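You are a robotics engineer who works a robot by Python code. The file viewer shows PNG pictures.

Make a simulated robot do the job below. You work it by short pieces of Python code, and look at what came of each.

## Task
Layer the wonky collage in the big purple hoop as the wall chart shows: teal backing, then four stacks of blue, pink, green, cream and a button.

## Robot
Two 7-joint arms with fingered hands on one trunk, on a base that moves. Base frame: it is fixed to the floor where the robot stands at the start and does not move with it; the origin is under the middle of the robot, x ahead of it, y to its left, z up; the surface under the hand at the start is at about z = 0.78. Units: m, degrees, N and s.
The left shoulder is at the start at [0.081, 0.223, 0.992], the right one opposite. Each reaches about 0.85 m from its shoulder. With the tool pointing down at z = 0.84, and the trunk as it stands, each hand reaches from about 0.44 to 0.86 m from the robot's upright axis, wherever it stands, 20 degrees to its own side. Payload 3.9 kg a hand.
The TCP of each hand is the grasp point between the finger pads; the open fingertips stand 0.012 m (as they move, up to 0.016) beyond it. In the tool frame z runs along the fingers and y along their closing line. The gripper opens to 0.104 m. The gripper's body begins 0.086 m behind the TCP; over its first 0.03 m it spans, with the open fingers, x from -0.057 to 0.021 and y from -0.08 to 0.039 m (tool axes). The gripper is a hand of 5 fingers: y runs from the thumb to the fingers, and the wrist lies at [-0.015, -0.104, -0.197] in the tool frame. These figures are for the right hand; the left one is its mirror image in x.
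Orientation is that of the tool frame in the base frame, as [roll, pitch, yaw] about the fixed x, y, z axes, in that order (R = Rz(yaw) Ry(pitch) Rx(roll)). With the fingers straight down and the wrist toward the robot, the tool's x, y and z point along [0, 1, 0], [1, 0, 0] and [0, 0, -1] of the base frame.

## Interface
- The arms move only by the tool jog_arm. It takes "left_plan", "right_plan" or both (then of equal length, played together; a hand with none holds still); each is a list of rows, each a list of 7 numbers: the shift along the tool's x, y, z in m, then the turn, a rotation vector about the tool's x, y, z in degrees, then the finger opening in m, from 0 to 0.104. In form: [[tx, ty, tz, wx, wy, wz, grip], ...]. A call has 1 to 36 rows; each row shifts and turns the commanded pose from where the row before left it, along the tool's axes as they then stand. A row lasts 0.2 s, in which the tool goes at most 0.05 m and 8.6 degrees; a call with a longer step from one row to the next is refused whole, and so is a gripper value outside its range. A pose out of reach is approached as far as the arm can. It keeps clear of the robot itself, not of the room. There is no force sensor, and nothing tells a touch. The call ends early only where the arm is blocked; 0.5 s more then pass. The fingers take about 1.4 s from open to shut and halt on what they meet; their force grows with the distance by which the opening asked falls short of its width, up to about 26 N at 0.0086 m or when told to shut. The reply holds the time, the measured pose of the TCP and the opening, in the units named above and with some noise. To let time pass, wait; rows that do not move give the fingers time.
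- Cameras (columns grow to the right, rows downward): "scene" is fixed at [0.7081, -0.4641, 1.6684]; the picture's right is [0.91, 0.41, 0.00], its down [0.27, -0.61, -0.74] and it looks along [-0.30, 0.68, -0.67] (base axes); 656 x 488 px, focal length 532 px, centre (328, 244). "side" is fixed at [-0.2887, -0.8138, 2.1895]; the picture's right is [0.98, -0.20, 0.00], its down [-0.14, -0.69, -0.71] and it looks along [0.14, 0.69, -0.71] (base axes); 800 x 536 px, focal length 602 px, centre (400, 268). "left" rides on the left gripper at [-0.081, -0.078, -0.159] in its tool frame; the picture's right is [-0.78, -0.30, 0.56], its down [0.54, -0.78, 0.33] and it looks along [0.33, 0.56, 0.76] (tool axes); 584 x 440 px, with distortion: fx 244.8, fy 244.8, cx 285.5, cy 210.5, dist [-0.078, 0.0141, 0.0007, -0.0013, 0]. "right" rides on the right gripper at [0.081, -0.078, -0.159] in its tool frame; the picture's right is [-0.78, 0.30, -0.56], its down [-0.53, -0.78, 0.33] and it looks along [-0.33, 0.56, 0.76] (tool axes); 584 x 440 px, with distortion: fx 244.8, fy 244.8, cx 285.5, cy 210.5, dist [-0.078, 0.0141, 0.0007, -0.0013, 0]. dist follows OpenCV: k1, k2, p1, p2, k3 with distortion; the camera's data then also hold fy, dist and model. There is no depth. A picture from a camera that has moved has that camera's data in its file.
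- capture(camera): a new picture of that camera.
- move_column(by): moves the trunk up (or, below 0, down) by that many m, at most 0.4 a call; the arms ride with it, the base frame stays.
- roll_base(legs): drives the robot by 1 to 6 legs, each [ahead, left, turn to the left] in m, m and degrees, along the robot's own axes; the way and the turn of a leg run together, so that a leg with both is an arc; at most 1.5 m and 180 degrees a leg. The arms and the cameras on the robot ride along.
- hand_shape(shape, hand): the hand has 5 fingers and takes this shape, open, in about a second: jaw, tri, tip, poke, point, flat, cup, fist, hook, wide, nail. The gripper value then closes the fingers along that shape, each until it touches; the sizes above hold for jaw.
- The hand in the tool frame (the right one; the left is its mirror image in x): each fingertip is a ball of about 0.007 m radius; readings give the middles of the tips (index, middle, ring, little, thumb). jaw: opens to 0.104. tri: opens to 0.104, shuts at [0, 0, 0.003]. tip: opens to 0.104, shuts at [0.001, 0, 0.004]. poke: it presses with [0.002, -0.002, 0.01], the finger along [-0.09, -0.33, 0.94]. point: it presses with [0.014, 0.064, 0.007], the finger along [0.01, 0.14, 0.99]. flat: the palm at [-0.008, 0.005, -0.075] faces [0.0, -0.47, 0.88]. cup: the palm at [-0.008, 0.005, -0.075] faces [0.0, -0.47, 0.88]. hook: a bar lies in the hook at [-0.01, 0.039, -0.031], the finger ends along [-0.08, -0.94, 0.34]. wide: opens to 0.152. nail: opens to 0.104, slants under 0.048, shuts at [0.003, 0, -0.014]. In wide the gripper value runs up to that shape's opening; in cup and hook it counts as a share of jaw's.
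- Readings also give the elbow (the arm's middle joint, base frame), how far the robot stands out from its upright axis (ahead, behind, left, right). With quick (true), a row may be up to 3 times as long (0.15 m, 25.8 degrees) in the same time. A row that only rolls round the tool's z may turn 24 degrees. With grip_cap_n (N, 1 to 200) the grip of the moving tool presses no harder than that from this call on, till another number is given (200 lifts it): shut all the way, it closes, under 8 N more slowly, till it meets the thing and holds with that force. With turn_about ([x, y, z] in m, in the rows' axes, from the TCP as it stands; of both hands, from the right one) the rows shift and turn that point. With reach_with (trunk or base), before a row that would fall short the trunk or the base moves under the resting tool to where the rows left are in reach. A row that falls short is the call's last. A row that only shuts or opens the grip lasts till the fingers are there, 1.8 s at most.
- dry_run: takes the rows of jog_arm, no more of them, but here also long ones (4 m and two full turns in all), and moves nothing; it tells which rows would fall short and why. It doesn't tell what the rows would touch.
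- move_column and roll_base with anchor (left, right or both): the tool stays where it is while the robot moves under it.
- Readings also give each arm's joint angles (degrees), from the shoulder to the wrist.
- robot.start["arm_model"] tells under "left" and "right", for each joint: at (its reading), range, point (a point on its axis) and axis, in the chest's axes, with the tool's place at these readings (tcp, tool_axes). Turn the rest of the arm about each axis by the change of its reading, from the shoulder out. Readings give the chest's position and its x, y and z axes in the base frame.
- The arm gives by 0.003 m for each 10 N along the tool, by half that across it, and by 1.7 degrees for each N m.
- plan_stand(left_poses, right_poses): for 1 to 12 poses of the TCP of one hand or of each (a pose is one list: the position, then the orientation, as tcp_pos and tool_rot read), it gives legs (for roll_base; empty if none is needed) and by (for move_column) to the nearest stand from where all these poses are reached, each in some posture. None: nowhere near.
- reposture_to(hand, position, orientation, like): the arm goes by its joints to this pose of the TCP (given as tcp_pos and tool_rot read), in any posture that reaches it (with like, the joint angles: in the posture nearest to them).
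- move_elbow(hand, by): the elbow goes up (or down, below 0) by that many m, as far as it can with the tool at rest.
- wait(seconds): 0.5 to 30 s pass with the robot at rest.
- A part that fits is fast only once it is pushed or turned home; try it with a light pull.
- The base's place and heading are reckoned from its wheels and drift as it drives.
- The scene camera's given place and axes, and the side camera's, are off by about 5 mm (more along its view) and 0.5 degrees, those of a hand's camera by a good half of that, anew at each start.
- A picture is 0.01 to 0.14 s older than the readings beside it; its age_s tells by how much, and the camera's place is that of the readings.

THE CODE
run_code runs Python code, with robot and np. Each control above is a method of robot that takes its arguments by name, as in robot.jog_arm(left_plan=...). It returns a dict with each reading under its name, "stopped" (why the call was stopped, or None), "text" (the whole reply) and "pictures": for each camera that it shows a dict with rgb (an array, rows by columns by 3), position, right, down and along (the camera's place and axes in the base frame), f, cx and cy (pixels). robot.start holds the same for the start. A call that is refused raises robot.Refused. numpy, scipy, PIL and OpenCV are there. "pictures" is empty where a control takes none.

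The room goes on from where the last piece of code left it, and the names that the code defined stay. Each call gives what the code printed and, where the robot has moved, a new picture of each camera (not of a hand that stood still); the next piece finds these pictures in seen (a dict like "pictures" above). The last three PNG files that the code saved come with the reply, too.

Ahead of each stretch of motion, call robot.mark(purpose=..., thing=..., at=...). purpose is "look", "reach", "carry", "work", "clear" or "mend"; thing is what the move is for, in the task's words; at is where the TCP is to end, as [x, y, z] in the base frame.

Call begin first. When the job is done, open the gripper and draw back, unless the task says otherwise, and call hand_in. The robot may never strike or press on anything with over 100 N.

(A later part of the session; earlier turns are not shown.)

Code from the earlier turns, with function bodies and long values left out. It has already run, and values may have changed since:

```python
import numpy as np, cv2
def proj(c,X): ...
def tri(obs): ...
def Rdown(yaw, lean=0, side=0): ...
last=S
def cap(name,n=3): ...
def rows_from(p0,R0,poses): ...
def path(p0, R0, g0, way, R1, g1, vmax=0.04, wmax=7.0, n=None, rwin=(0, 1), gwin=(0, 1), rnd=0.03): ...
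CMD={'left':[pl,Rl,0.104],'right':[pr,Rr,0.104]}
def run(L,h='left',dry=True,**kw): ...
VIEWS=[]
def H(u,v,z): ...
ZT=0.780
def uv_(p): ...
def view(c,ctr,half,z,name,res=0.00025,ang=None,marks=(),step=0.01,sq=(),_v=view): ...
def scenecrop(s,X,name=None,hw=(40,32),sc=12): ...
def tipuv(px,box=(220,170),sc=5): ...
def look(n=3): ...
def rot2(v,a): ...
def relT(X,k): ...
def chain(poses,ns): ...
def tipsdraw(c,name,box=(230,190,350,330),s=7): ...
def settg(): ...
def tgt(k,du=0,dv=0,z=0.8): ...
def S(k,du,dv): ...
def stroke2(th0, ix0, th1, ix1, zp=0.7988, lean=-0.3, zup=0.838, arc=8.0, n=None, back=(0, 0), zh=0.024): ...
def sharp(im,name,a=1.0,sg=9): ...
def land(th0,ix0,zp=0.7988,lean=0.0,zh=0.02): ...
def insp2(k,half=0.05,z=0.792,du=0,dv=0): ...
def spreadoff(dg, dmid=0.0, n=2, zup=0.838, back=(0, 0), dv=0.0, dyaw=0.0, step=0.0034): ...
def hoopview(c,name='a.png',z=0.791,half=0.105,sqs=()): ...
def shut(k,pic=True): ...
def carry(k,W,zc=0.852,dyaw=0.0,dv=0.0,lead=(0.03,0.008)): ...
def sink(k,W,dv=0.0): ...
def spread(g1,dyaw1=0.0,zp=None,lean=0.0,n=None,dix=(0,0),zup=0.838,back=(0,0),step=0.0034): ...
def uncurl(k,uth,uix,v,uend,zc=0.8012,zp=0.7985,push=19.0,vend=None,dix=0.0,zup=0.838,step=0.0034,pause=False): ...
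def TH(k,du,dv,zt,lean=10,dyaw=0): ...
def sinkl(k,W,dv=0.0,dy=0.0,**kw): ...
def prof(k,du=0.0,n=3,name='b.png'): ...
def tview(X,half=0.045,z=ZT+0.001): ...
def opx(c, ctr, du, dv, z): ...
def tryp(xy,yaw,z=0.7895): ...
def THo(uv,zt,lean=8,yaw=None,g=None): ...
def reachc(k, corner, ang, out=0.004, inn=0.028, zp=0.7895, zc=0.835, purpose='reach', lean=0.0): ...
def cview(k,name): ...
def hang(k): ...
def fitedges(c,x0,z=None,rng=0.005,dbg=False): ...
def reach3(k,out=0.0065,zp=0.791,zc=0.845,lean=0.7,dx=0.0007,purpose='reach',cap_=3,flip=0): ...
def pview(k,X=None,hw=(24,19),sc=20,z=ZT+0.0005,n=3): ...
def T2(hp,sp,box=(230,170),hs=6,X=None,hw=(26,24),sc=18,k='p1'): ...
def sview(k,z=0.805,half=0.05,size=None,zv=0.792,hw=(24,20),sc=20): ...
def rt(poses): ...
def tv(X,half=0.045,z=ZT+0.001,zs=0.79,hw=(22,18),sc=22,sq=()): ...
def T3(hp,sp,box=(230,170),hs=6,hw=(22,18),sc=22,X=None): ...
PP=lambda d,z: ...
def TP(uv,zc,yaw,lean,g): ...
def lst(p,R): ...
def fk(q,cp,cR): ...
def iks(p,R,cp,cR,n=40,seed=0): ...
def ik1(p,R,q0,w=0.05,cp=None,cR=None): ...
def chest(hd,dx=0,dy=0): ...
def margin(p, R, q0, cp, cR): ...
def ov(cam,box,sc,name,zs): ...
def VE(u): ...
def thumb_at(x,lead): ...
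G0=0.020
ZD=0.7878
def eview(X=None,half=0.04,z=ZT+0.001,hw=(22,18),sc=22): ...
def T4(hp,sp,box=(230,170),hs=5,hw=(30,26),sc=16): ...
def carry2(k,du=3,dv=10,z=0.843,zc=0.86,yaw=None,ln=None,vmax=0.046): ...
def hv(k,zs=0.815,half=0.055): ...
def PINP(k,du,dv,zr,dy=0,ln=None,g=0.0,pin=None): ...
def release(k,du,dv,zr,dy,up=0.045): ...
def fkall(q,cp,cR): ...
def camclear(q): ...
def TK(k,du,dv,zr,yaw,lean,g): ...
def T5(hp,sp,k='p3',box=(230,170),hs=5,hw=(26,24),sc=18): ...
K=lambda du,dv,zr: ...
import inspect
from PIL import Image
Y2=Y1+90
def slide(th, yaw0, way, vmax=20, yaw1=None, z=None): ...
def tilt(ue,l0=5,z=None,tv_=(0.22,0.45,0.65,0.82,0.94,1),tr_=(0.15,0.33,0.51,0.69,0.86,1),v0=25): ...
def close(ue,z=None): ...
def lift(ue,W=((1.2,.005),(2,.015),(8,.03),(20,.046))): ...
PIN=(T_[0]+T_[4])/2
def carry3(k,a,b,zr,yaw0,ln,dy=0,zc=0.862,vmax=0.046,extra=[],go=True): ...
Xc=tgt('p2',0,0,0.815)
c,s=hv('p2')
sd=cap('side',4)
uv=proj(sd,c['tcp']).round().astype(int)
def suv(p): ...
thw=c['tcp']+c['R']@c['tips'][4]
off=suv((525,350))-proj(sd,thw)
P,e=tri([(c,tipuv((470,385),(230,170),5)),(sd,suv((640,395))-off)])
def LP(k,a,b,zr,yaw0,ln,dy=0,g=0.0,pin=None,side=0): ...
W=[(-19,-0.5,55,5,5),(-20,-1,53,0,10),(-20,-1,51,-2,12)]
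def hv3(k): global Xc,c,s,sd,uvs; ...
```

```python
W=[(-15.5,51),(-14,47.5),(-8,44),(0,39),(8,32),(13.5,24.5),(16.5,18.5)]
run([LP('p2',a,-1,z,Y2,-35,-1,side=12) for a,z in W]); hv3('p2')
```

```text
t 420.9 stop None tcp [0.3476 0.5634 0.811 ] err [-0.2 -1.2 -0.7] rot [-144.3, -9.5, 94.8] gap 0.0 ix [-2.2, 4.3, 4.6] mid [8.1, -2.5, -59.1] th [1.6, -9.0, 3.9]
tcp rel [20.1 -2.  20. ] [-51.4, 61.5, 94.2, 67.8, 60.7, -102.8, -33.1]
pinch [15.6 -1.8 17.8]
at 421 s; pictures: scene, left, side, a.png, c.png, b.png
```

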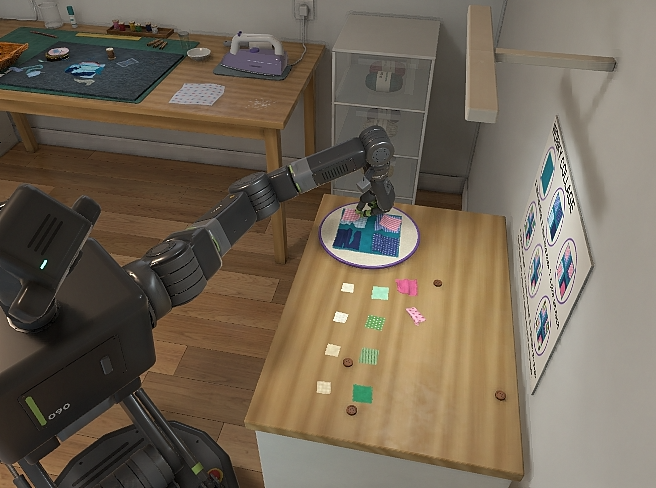

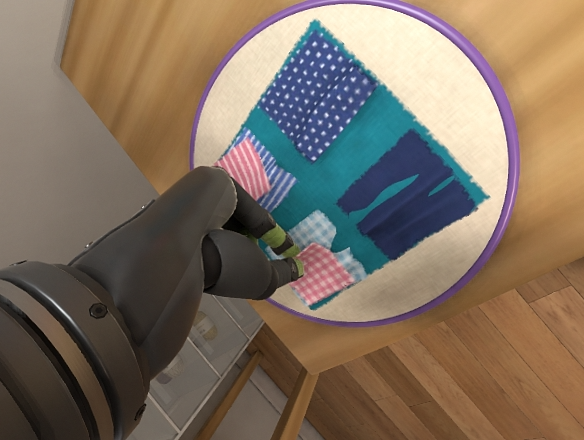

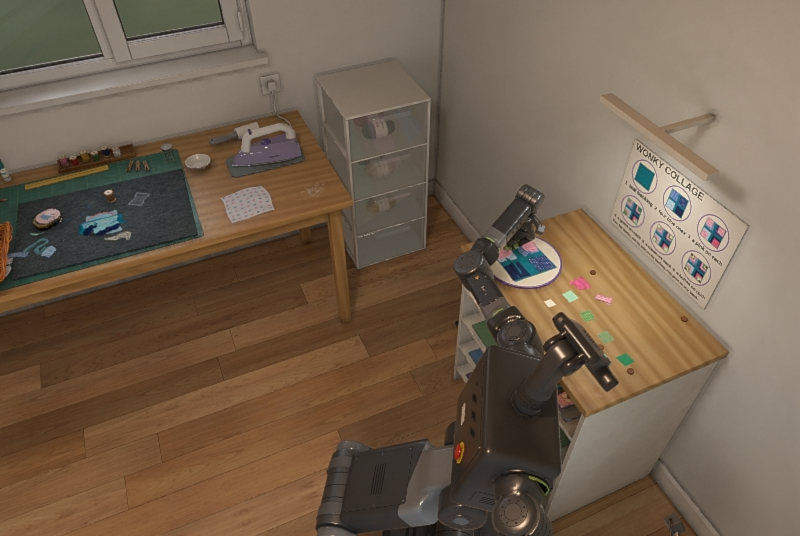

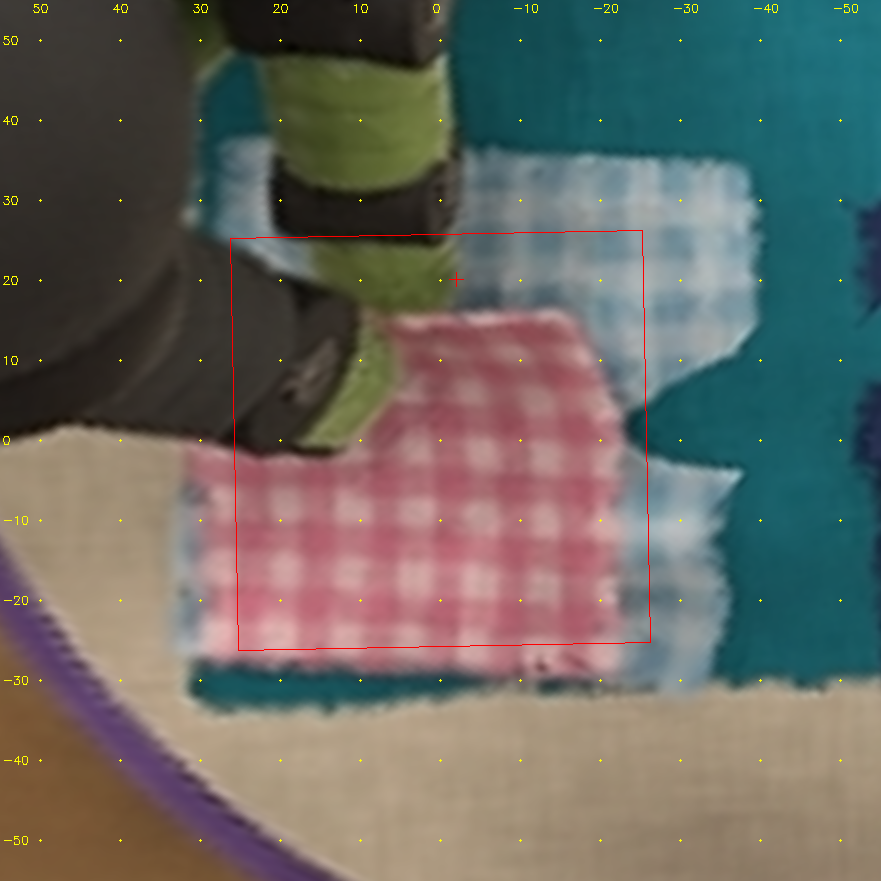

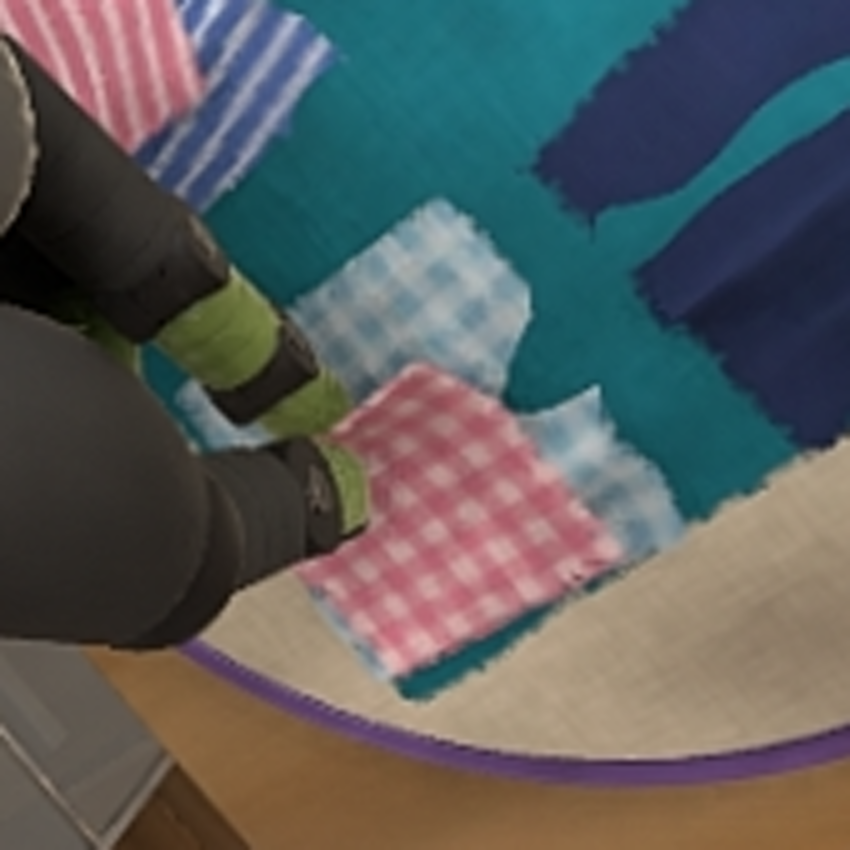

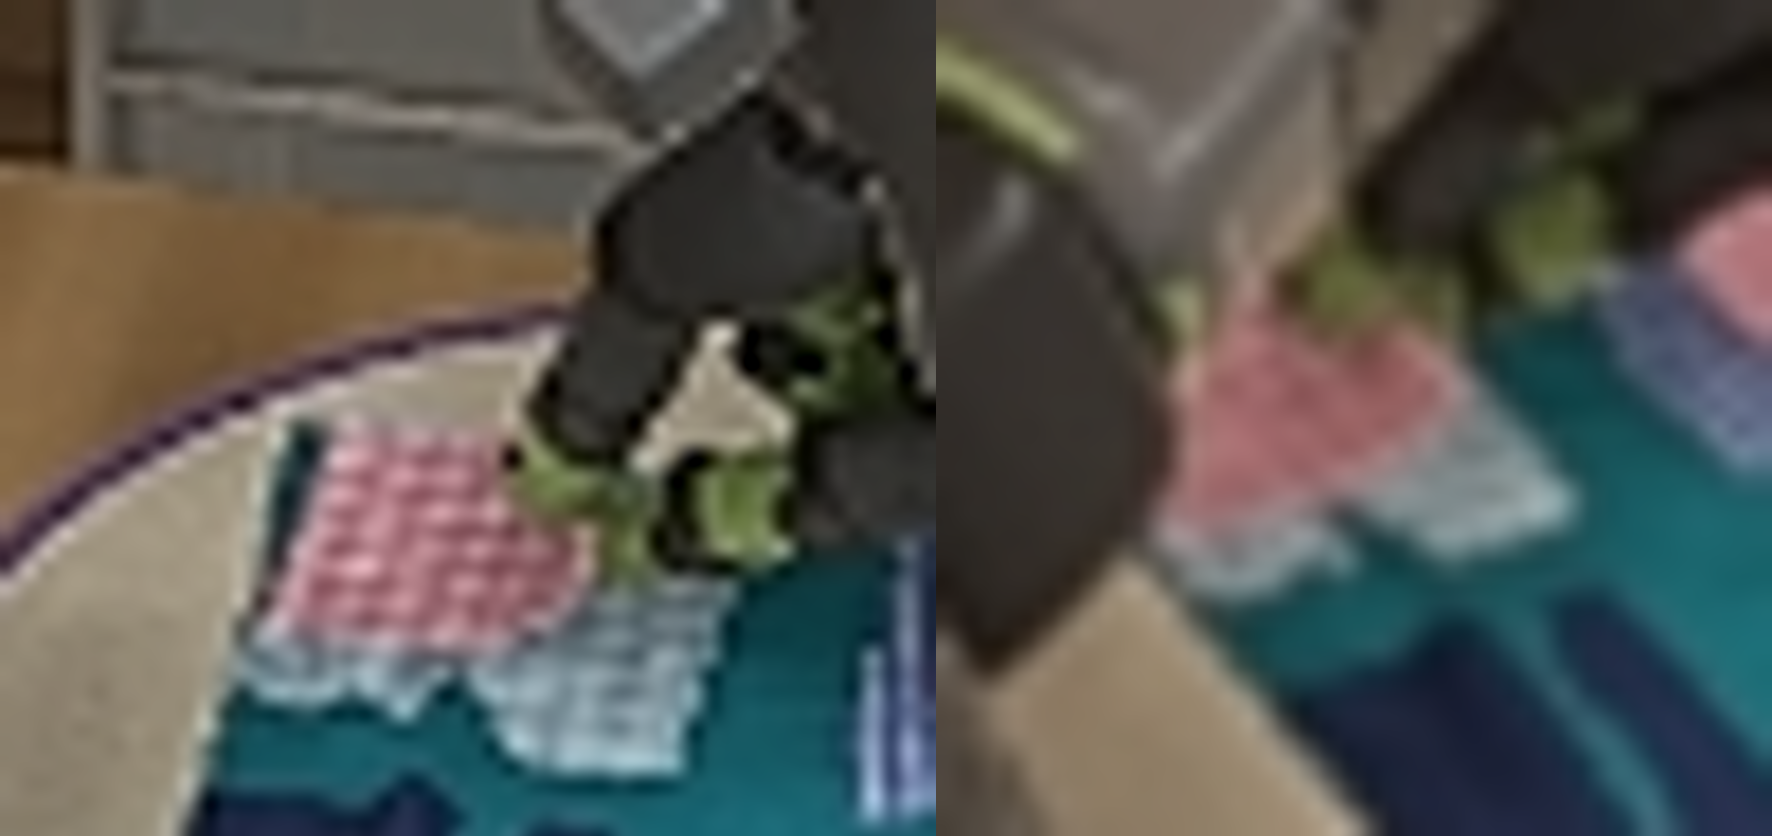

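```python
robot.mark(purpose='clear',thing='pink patch',at=[float(v) for v in LP('p2',35,-1,50,Y2,-35,-1,side=12)[0]])
run([LP('p2',17.5,-1,20.5,Y2,-35,-1,side=12,g=0.008),LP('p2',17.5,-1,20.5,Y2,-35,-1,side=12,g=0.02)]); hv3('p2')
```

```text
t 422.2 stop None tcp [0.3483 0.5643 0.8135] err [-0.5 -0.5 -0.2] rot [-144.5, -9.5, 94.8] gap 0.0223 ix [-0.1, 17.6, 4.1] mid [8.4, -4.1, -46.8] th [-0.2, -18.6, 3.2]
tcp rel [21.7 -1.8 22.7] [-51.5, 61.8, 94.7, 67.5, 60.6, -103.0, -33.2]
pinch [17.2 -1.6 20.5]
at 422 s; pictures: scene, left, side, a.png, c.png, b.png
```

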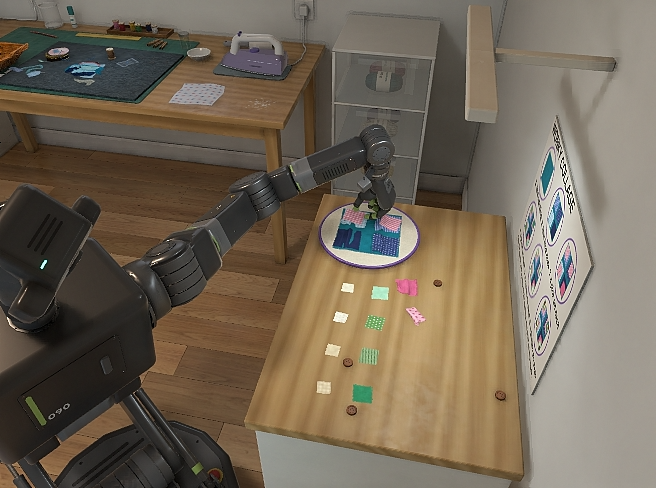

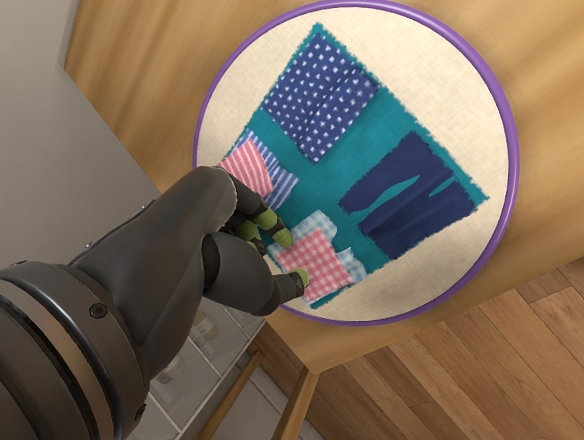

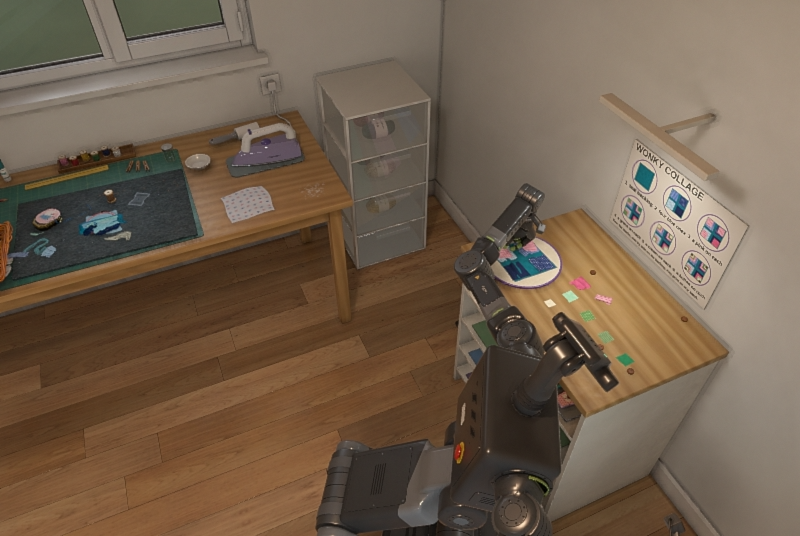

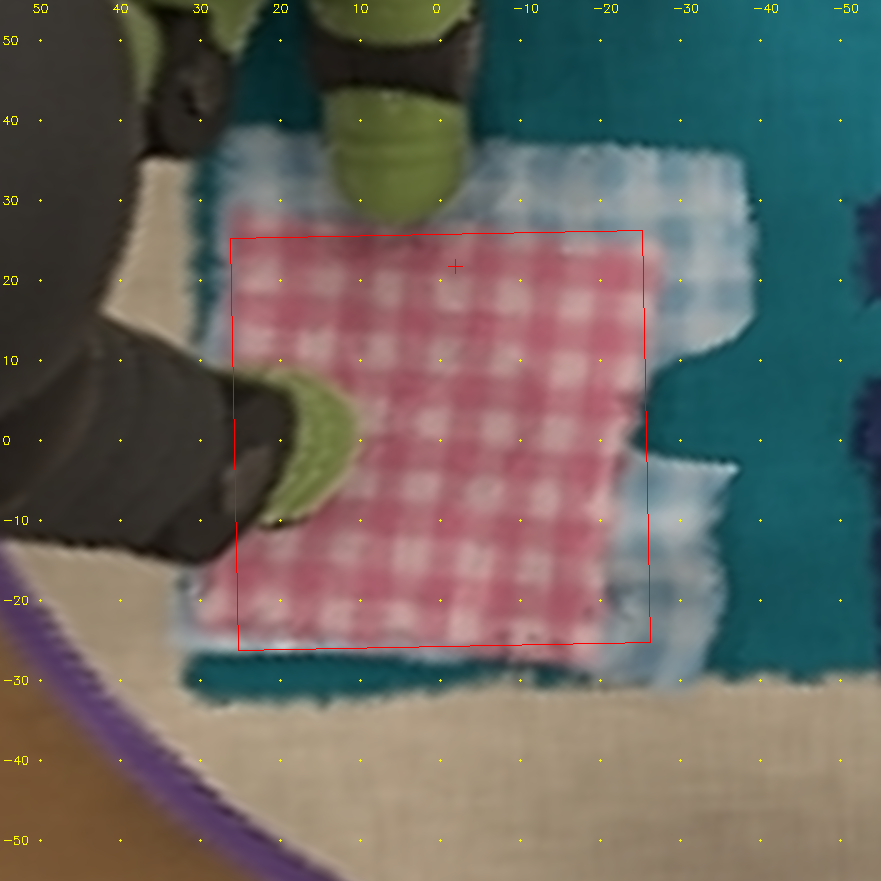

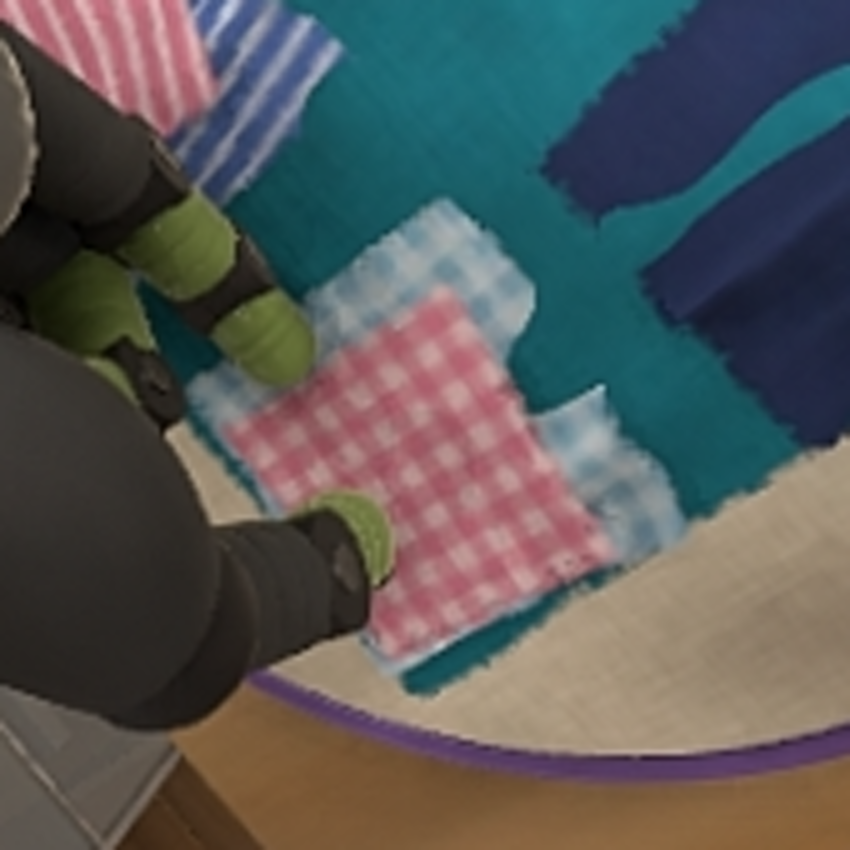

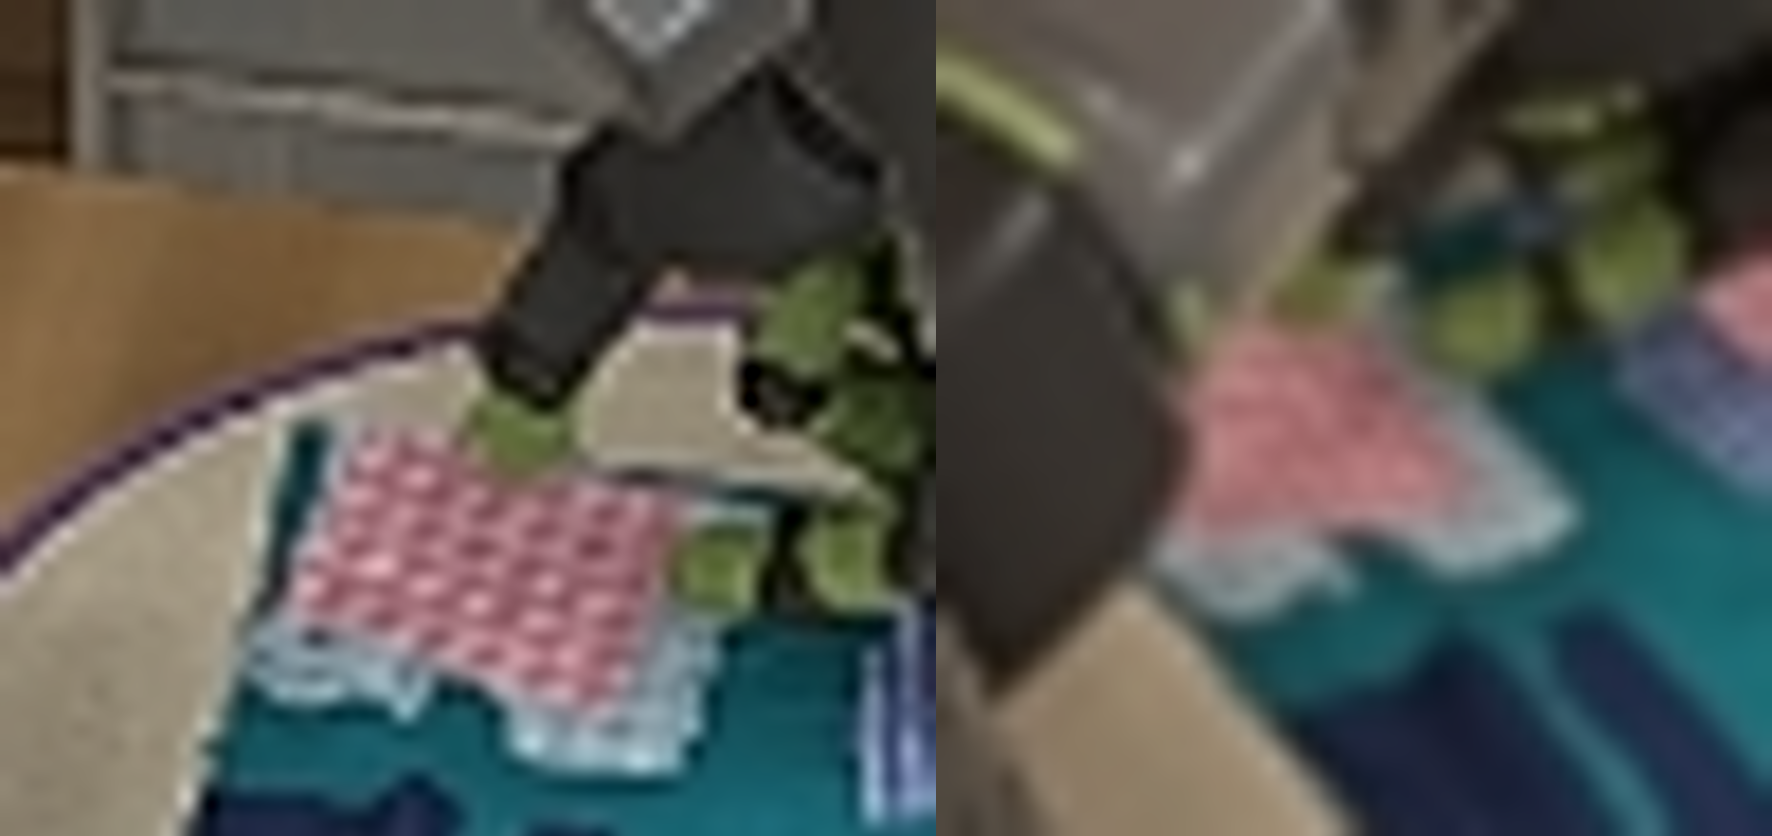

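```python
XP=np.array(H(0.143,-0.248,0.785)); tiles=[]; info=[]
for i in range(len(VIEWS)-1,max(0,len(VIEWS)-60),-1):
    v=VIEWS[i]; d=XP-v['position']
    if d@v['along']<0.05: continue
    q=proj(v,XP)
    if 25<q[0]<560 and 25<q[1]<415 and np.linalg.norm(d)<0.33:
        w=int(245*0.04/(d@v['along'])); x0,y0=int(q[0])-w,int(q[1])-w
        im=cv2.warpAffine(v['rgb'],np.array([[200/w,0,-x0*200/w],[0,200/w,-y0*200/w]]),(400,400),flags=cv2.INTER_CUBIC)
        cv2.putText(im,str(i),(5,25),0,0.8,(255,255,0),2); tiles.append(im); info.append((i,uv_(v['position']).tolist(),round(v['position'][2]-ZT,3)))
    if len(tiles)==12: break
print(info)
while len(tiles)%4: tiles.append(np.zeros((400,400,3),np.uint8))
Image.fromarray(np.vstack([np.hstack(tiles[i:i+4]) for i in range(0,len(tiles),4)])).save('a.png')
s=cap('scene',8); scenecrop(s,XP,'b.png',hw=(18,16),sc=28)
```

```text
[(133, [49.6, -351.1], np.float64(0.185)), (132, [49.6, -351.1], np.float64(0.185)), (131, [80.9, -331.8], np.float64(0.198)), (130, [80.9, -331.8], np.float64(0.198)), (120, [54.4, -353.4], np.float64(0.196)), (119, [54.3, -353.4], np.float64(0.196)), (118, [54.3, -353.4], np.float64(0.196)), (117, [54.3, -353.4], np.float64(0.196)), (116, [54.8, -354.4], np.float64(0.17)), (115, [56.1, -354.2], np.float64(0.17)), (114, [65.8, -366.6], np.float64(0.193)), (113, [65.3, -365.5], np.float64(0.171))]
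at 422 s; pictures: a.png, b.png
```

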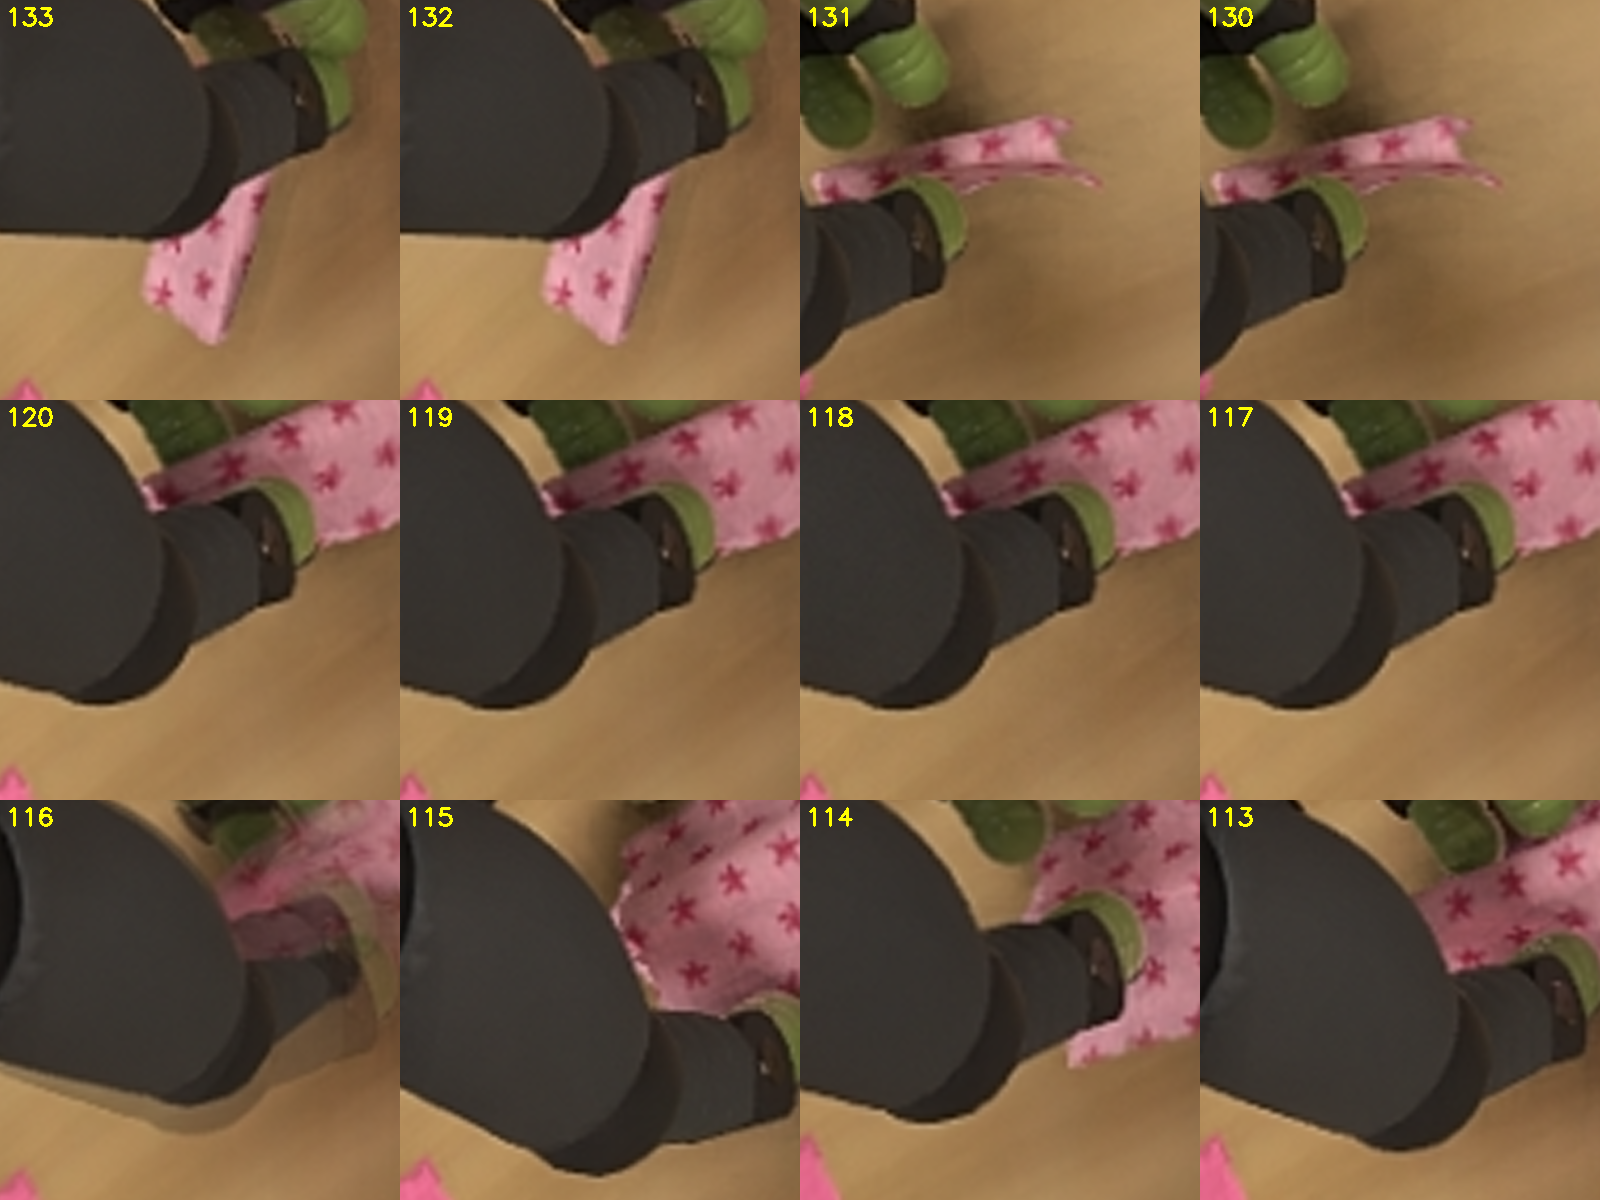

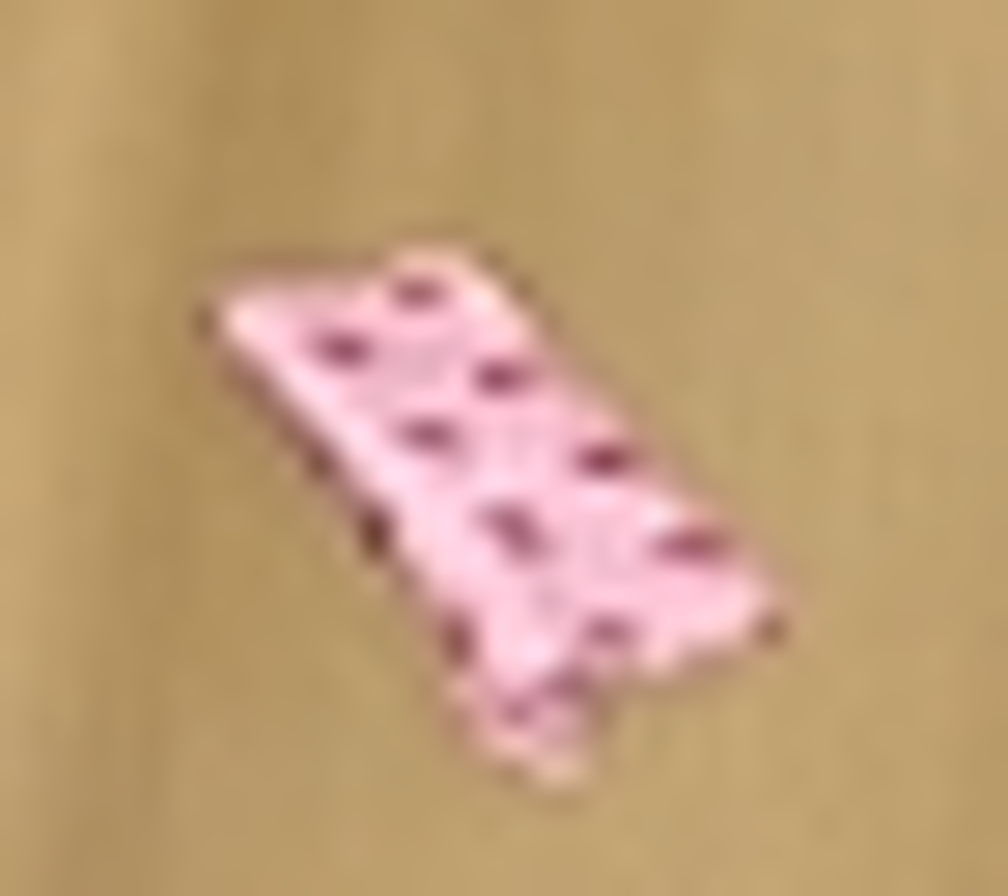

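```python
cp1=np.array(last['chest position']); cR1=np.array(last['chest axes']).T
q=np.array([-13.6, 91.6, 25.1, 86.3, 130.6, -70.4, -70.5])
for yaw in (12,-10,-30,-43,-55):
    for ln in (5,20):
        p,R,_=TP((160,-235),ZD,yaw,ln,0.04); q2,e=ik1(p,R,q,cp=cp1,cR=cR1); print(yaw,ln,round(e,1),camclear(q2),q2.round())
p,R,g=CMD['left']
p1_,R1_,_=TP((168,-228),ZD+0.03,-43,8,0.04)
L=[(p+[0.002,0,0.01],R,g)]+path(p+[0.002,0,0.01],R,g,[p+[0.02,-0.01,0.05],p1_+[-0.01,0.02,0.03],p1_],R1_,0.04,rwin=(0.05,0.97),vmax=0.046)
print(len(L),robot.dry_run(left_plan=rows_from(p,R,L))['text'])
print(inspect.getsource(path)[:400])
```

```text
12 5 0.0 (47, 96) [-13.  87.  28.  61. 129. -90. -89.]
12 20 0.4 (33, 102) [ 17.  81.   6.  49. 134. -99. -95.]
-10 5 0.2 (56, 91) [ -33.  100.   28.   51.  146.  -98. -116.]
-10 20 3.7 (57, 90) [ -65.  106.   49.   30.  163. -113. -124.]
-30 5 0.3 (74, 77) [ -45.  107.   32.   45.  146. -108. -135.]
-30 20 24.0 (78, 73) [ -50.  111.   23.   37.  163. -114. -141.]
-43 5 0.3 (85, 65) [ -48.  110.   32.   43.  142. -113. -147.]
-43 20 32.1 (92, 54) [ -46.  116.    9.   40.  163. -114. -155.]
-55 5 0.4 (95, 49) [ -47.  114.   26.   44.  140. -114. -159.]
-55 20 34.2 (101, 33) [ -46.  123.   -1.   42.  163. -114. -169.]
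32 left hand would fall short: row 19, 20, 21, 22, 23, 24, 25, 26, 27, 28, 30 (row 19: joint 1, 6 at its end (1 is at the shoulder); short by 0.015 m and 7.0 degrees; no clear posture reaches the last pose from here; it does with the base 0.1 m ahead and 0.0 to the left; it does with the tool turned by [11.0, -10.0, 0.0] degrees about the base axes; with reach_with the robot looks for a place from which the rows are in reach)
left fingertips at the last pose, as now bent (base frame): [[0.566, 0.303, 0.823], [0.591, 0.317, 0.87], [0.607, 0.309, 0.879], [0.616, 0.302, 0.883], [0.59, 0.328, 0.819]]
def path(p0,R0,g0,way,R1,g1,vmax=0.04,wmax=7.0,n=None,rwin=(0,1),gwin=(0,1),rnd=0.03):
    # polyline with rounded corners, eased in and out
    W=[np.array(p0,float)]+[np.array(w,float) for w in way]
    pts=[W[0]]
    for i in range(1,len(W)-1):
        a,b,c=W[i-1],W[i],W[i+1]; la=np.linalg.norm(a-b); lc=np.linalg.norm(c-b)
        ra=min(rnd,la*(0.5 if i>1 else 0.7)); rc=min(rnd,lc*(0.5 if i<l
at 422 s; pictures: scene, side
```

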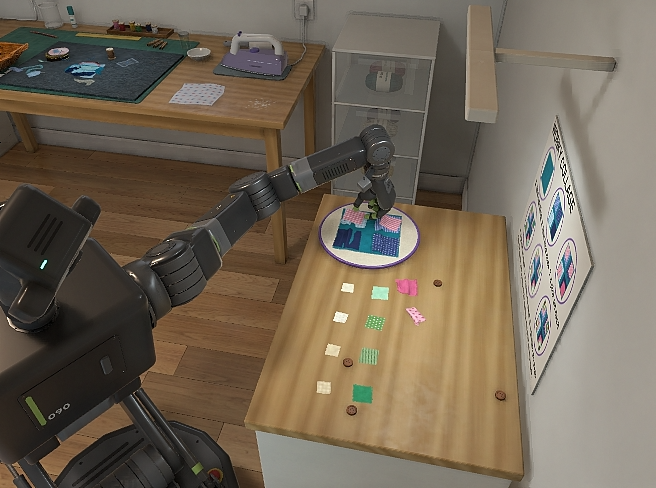

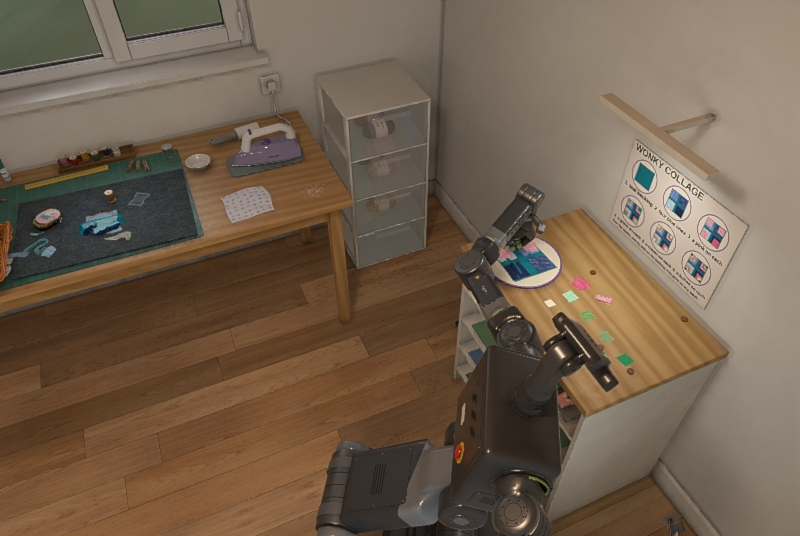

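```python
def IP(uv,zc,yaw,lean,g,side=0):
    R=Rdown(yaw,lean,side); t=np.array([-0.0006,(g+0.0145)/2+0.0003,0.0042])
    return np.array(H(uv[0]/1000,uv[1]/1000,zc))-R@t,R,g
p,R,g=CMD['left']
def rts(poses):
    p0,R0,g=CMD['left']; t=robot.dry_run(left_plan=rows_from(p0,R0,poses))['text']
    return 'OK' if 'every row is in reach' in t else t[:420]
A=[IP((165,-232),ZD+0.03,137,-30,0.04),IP((165,-232),ZD,137,-30,0.04),IP((150,-245),ZD,137,0,0.0)]
print(rts(A))
for ue_ in (150,200,110):
    B=A+[IP((ue_,-400),ZD,165,-4,0),IP((ue_,-537),ZD,192,-4,0),IP((ue_,-555),ZD,192,20,0.02),IP((ue_,-560),ZD,192,42,0.02)]
    print(ue_,rts(B))
for v in (-330,-400,-460,-500):
    print(v,rts([TP((150,-300),ZD+0.02,40,5,0.02),TP((150,v),ZD,0,5,0.04),TP((150,v),ZD,-43,5,0.04)]))
```

```text
OK
150 left hand would fall short: row 6, 7 (row 6: joint 2, 6 at its end (1 is at the shoulder); short by 0.013 m and 10.0 degrees; another posture of the arm reaches the last pose; with reach_with the robot looks for a place from which the rows are in reach)
left fingertips at the last pose, as now bent (base frame): [[0.647, 0.006, 0.787], [0.649, -0.044, 0.811], [0.634, -0.056, 0.815], [0.623, -0.063, 0.818], [0.652, -0
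200 left hand would fall short: row 6, 7 (row 6: joint 1, 2, 6 at its end (1 is at the shoulder); short by 0.017 m and 13.0 degrees; another posture of the arm reaches the last pose; with reach_with the robot looks for a place from which the rows are in reach)
left fingertips at the last pose, as now bent (base frame): [[0.695, 0.016, 0.787], [0.698, -0.034, 0.811], [0.683, -0.046, 0.815], [0.672, -0.052, 0.818], [0.701,
110 left hand would fall short: row 6, 7 (row 6: joint 2, 6 at its end (1 is at the shoulder); short by 0.012 m and 9.0 degrees; the last pose is in reach with the trunk moved by -0.1 m; with reach_with the robot looks for a place from which the rows are in reach)
left fingertips at the last pose, as now bent (base frame): [[0.607, -0.002, 0.787], [0.61, -0.053, 0.811], [0.595, -0.064, 0.815], [0.584, -0.071, 0.818], [0.
-330 OK
-400 OK
-460 OK
-500 OK
at 422 s; pictures: scene, side
```

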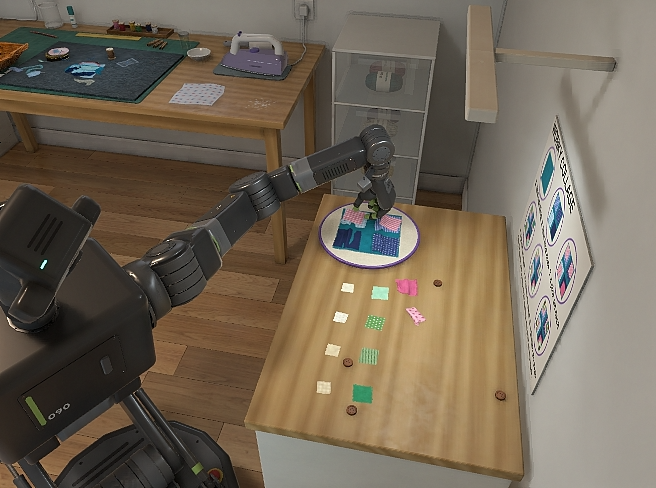

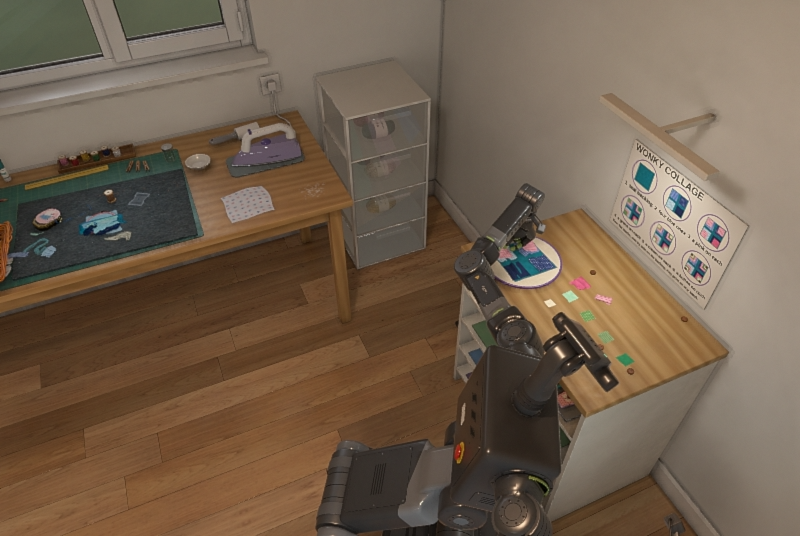

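```python
p,R,g=CMD['left']
p1_,R1_,_=TP((150,-252),ZD+0.026,12,5,G0)
p0_=p+[0.003,0.0005,0.009]
L=[(p0_,R,g)]+path(p0_,R,g,[p+[0.02,-0.005,0.05],p1_+[-0.01,0.02,0.025],p1_],R1_,G0,rwin=(0.1,1.0),vmax=0.046,wmax=7.5)
print(len(L),rts(L))
robot.mark(purpose='mend',thing='pink patch',at=[float(v) for v in p1_])
run(L); print(last['left_joint angles'])
c=look(4); s=cap('scene',6)
view(c,XP,0.045,ZT+0.001,'a.png',res=0.045/440,marks=[c['tcp']+c['R']@c['tips'][i] for i in (0,4)])
tipsdraw(c,'c.png',box=(250,220,390,360),s=6); scenecrop(s,np.array(H(0,0,0.79)),'b.png',hw=(50,40),sc=10)
```

```text
20 OK
t 427.2 stop None tcp [0.5873 0.2907 0.8167] err [-0.7 -0.  -1.6] rot [175.1, 0.3, 12.2] gap 0.0224 ix [-0.1, 17.6, 4.1] mid [8.4, -4.1, -46.8] th [-0.2, -18.6, 3.2]
[-35.5, 84.8, 55.8, 67.1, 126.1, -91.0, -83.8]
at 427 s; pictures: scene, left, side, a.png, c.png, b.png
```

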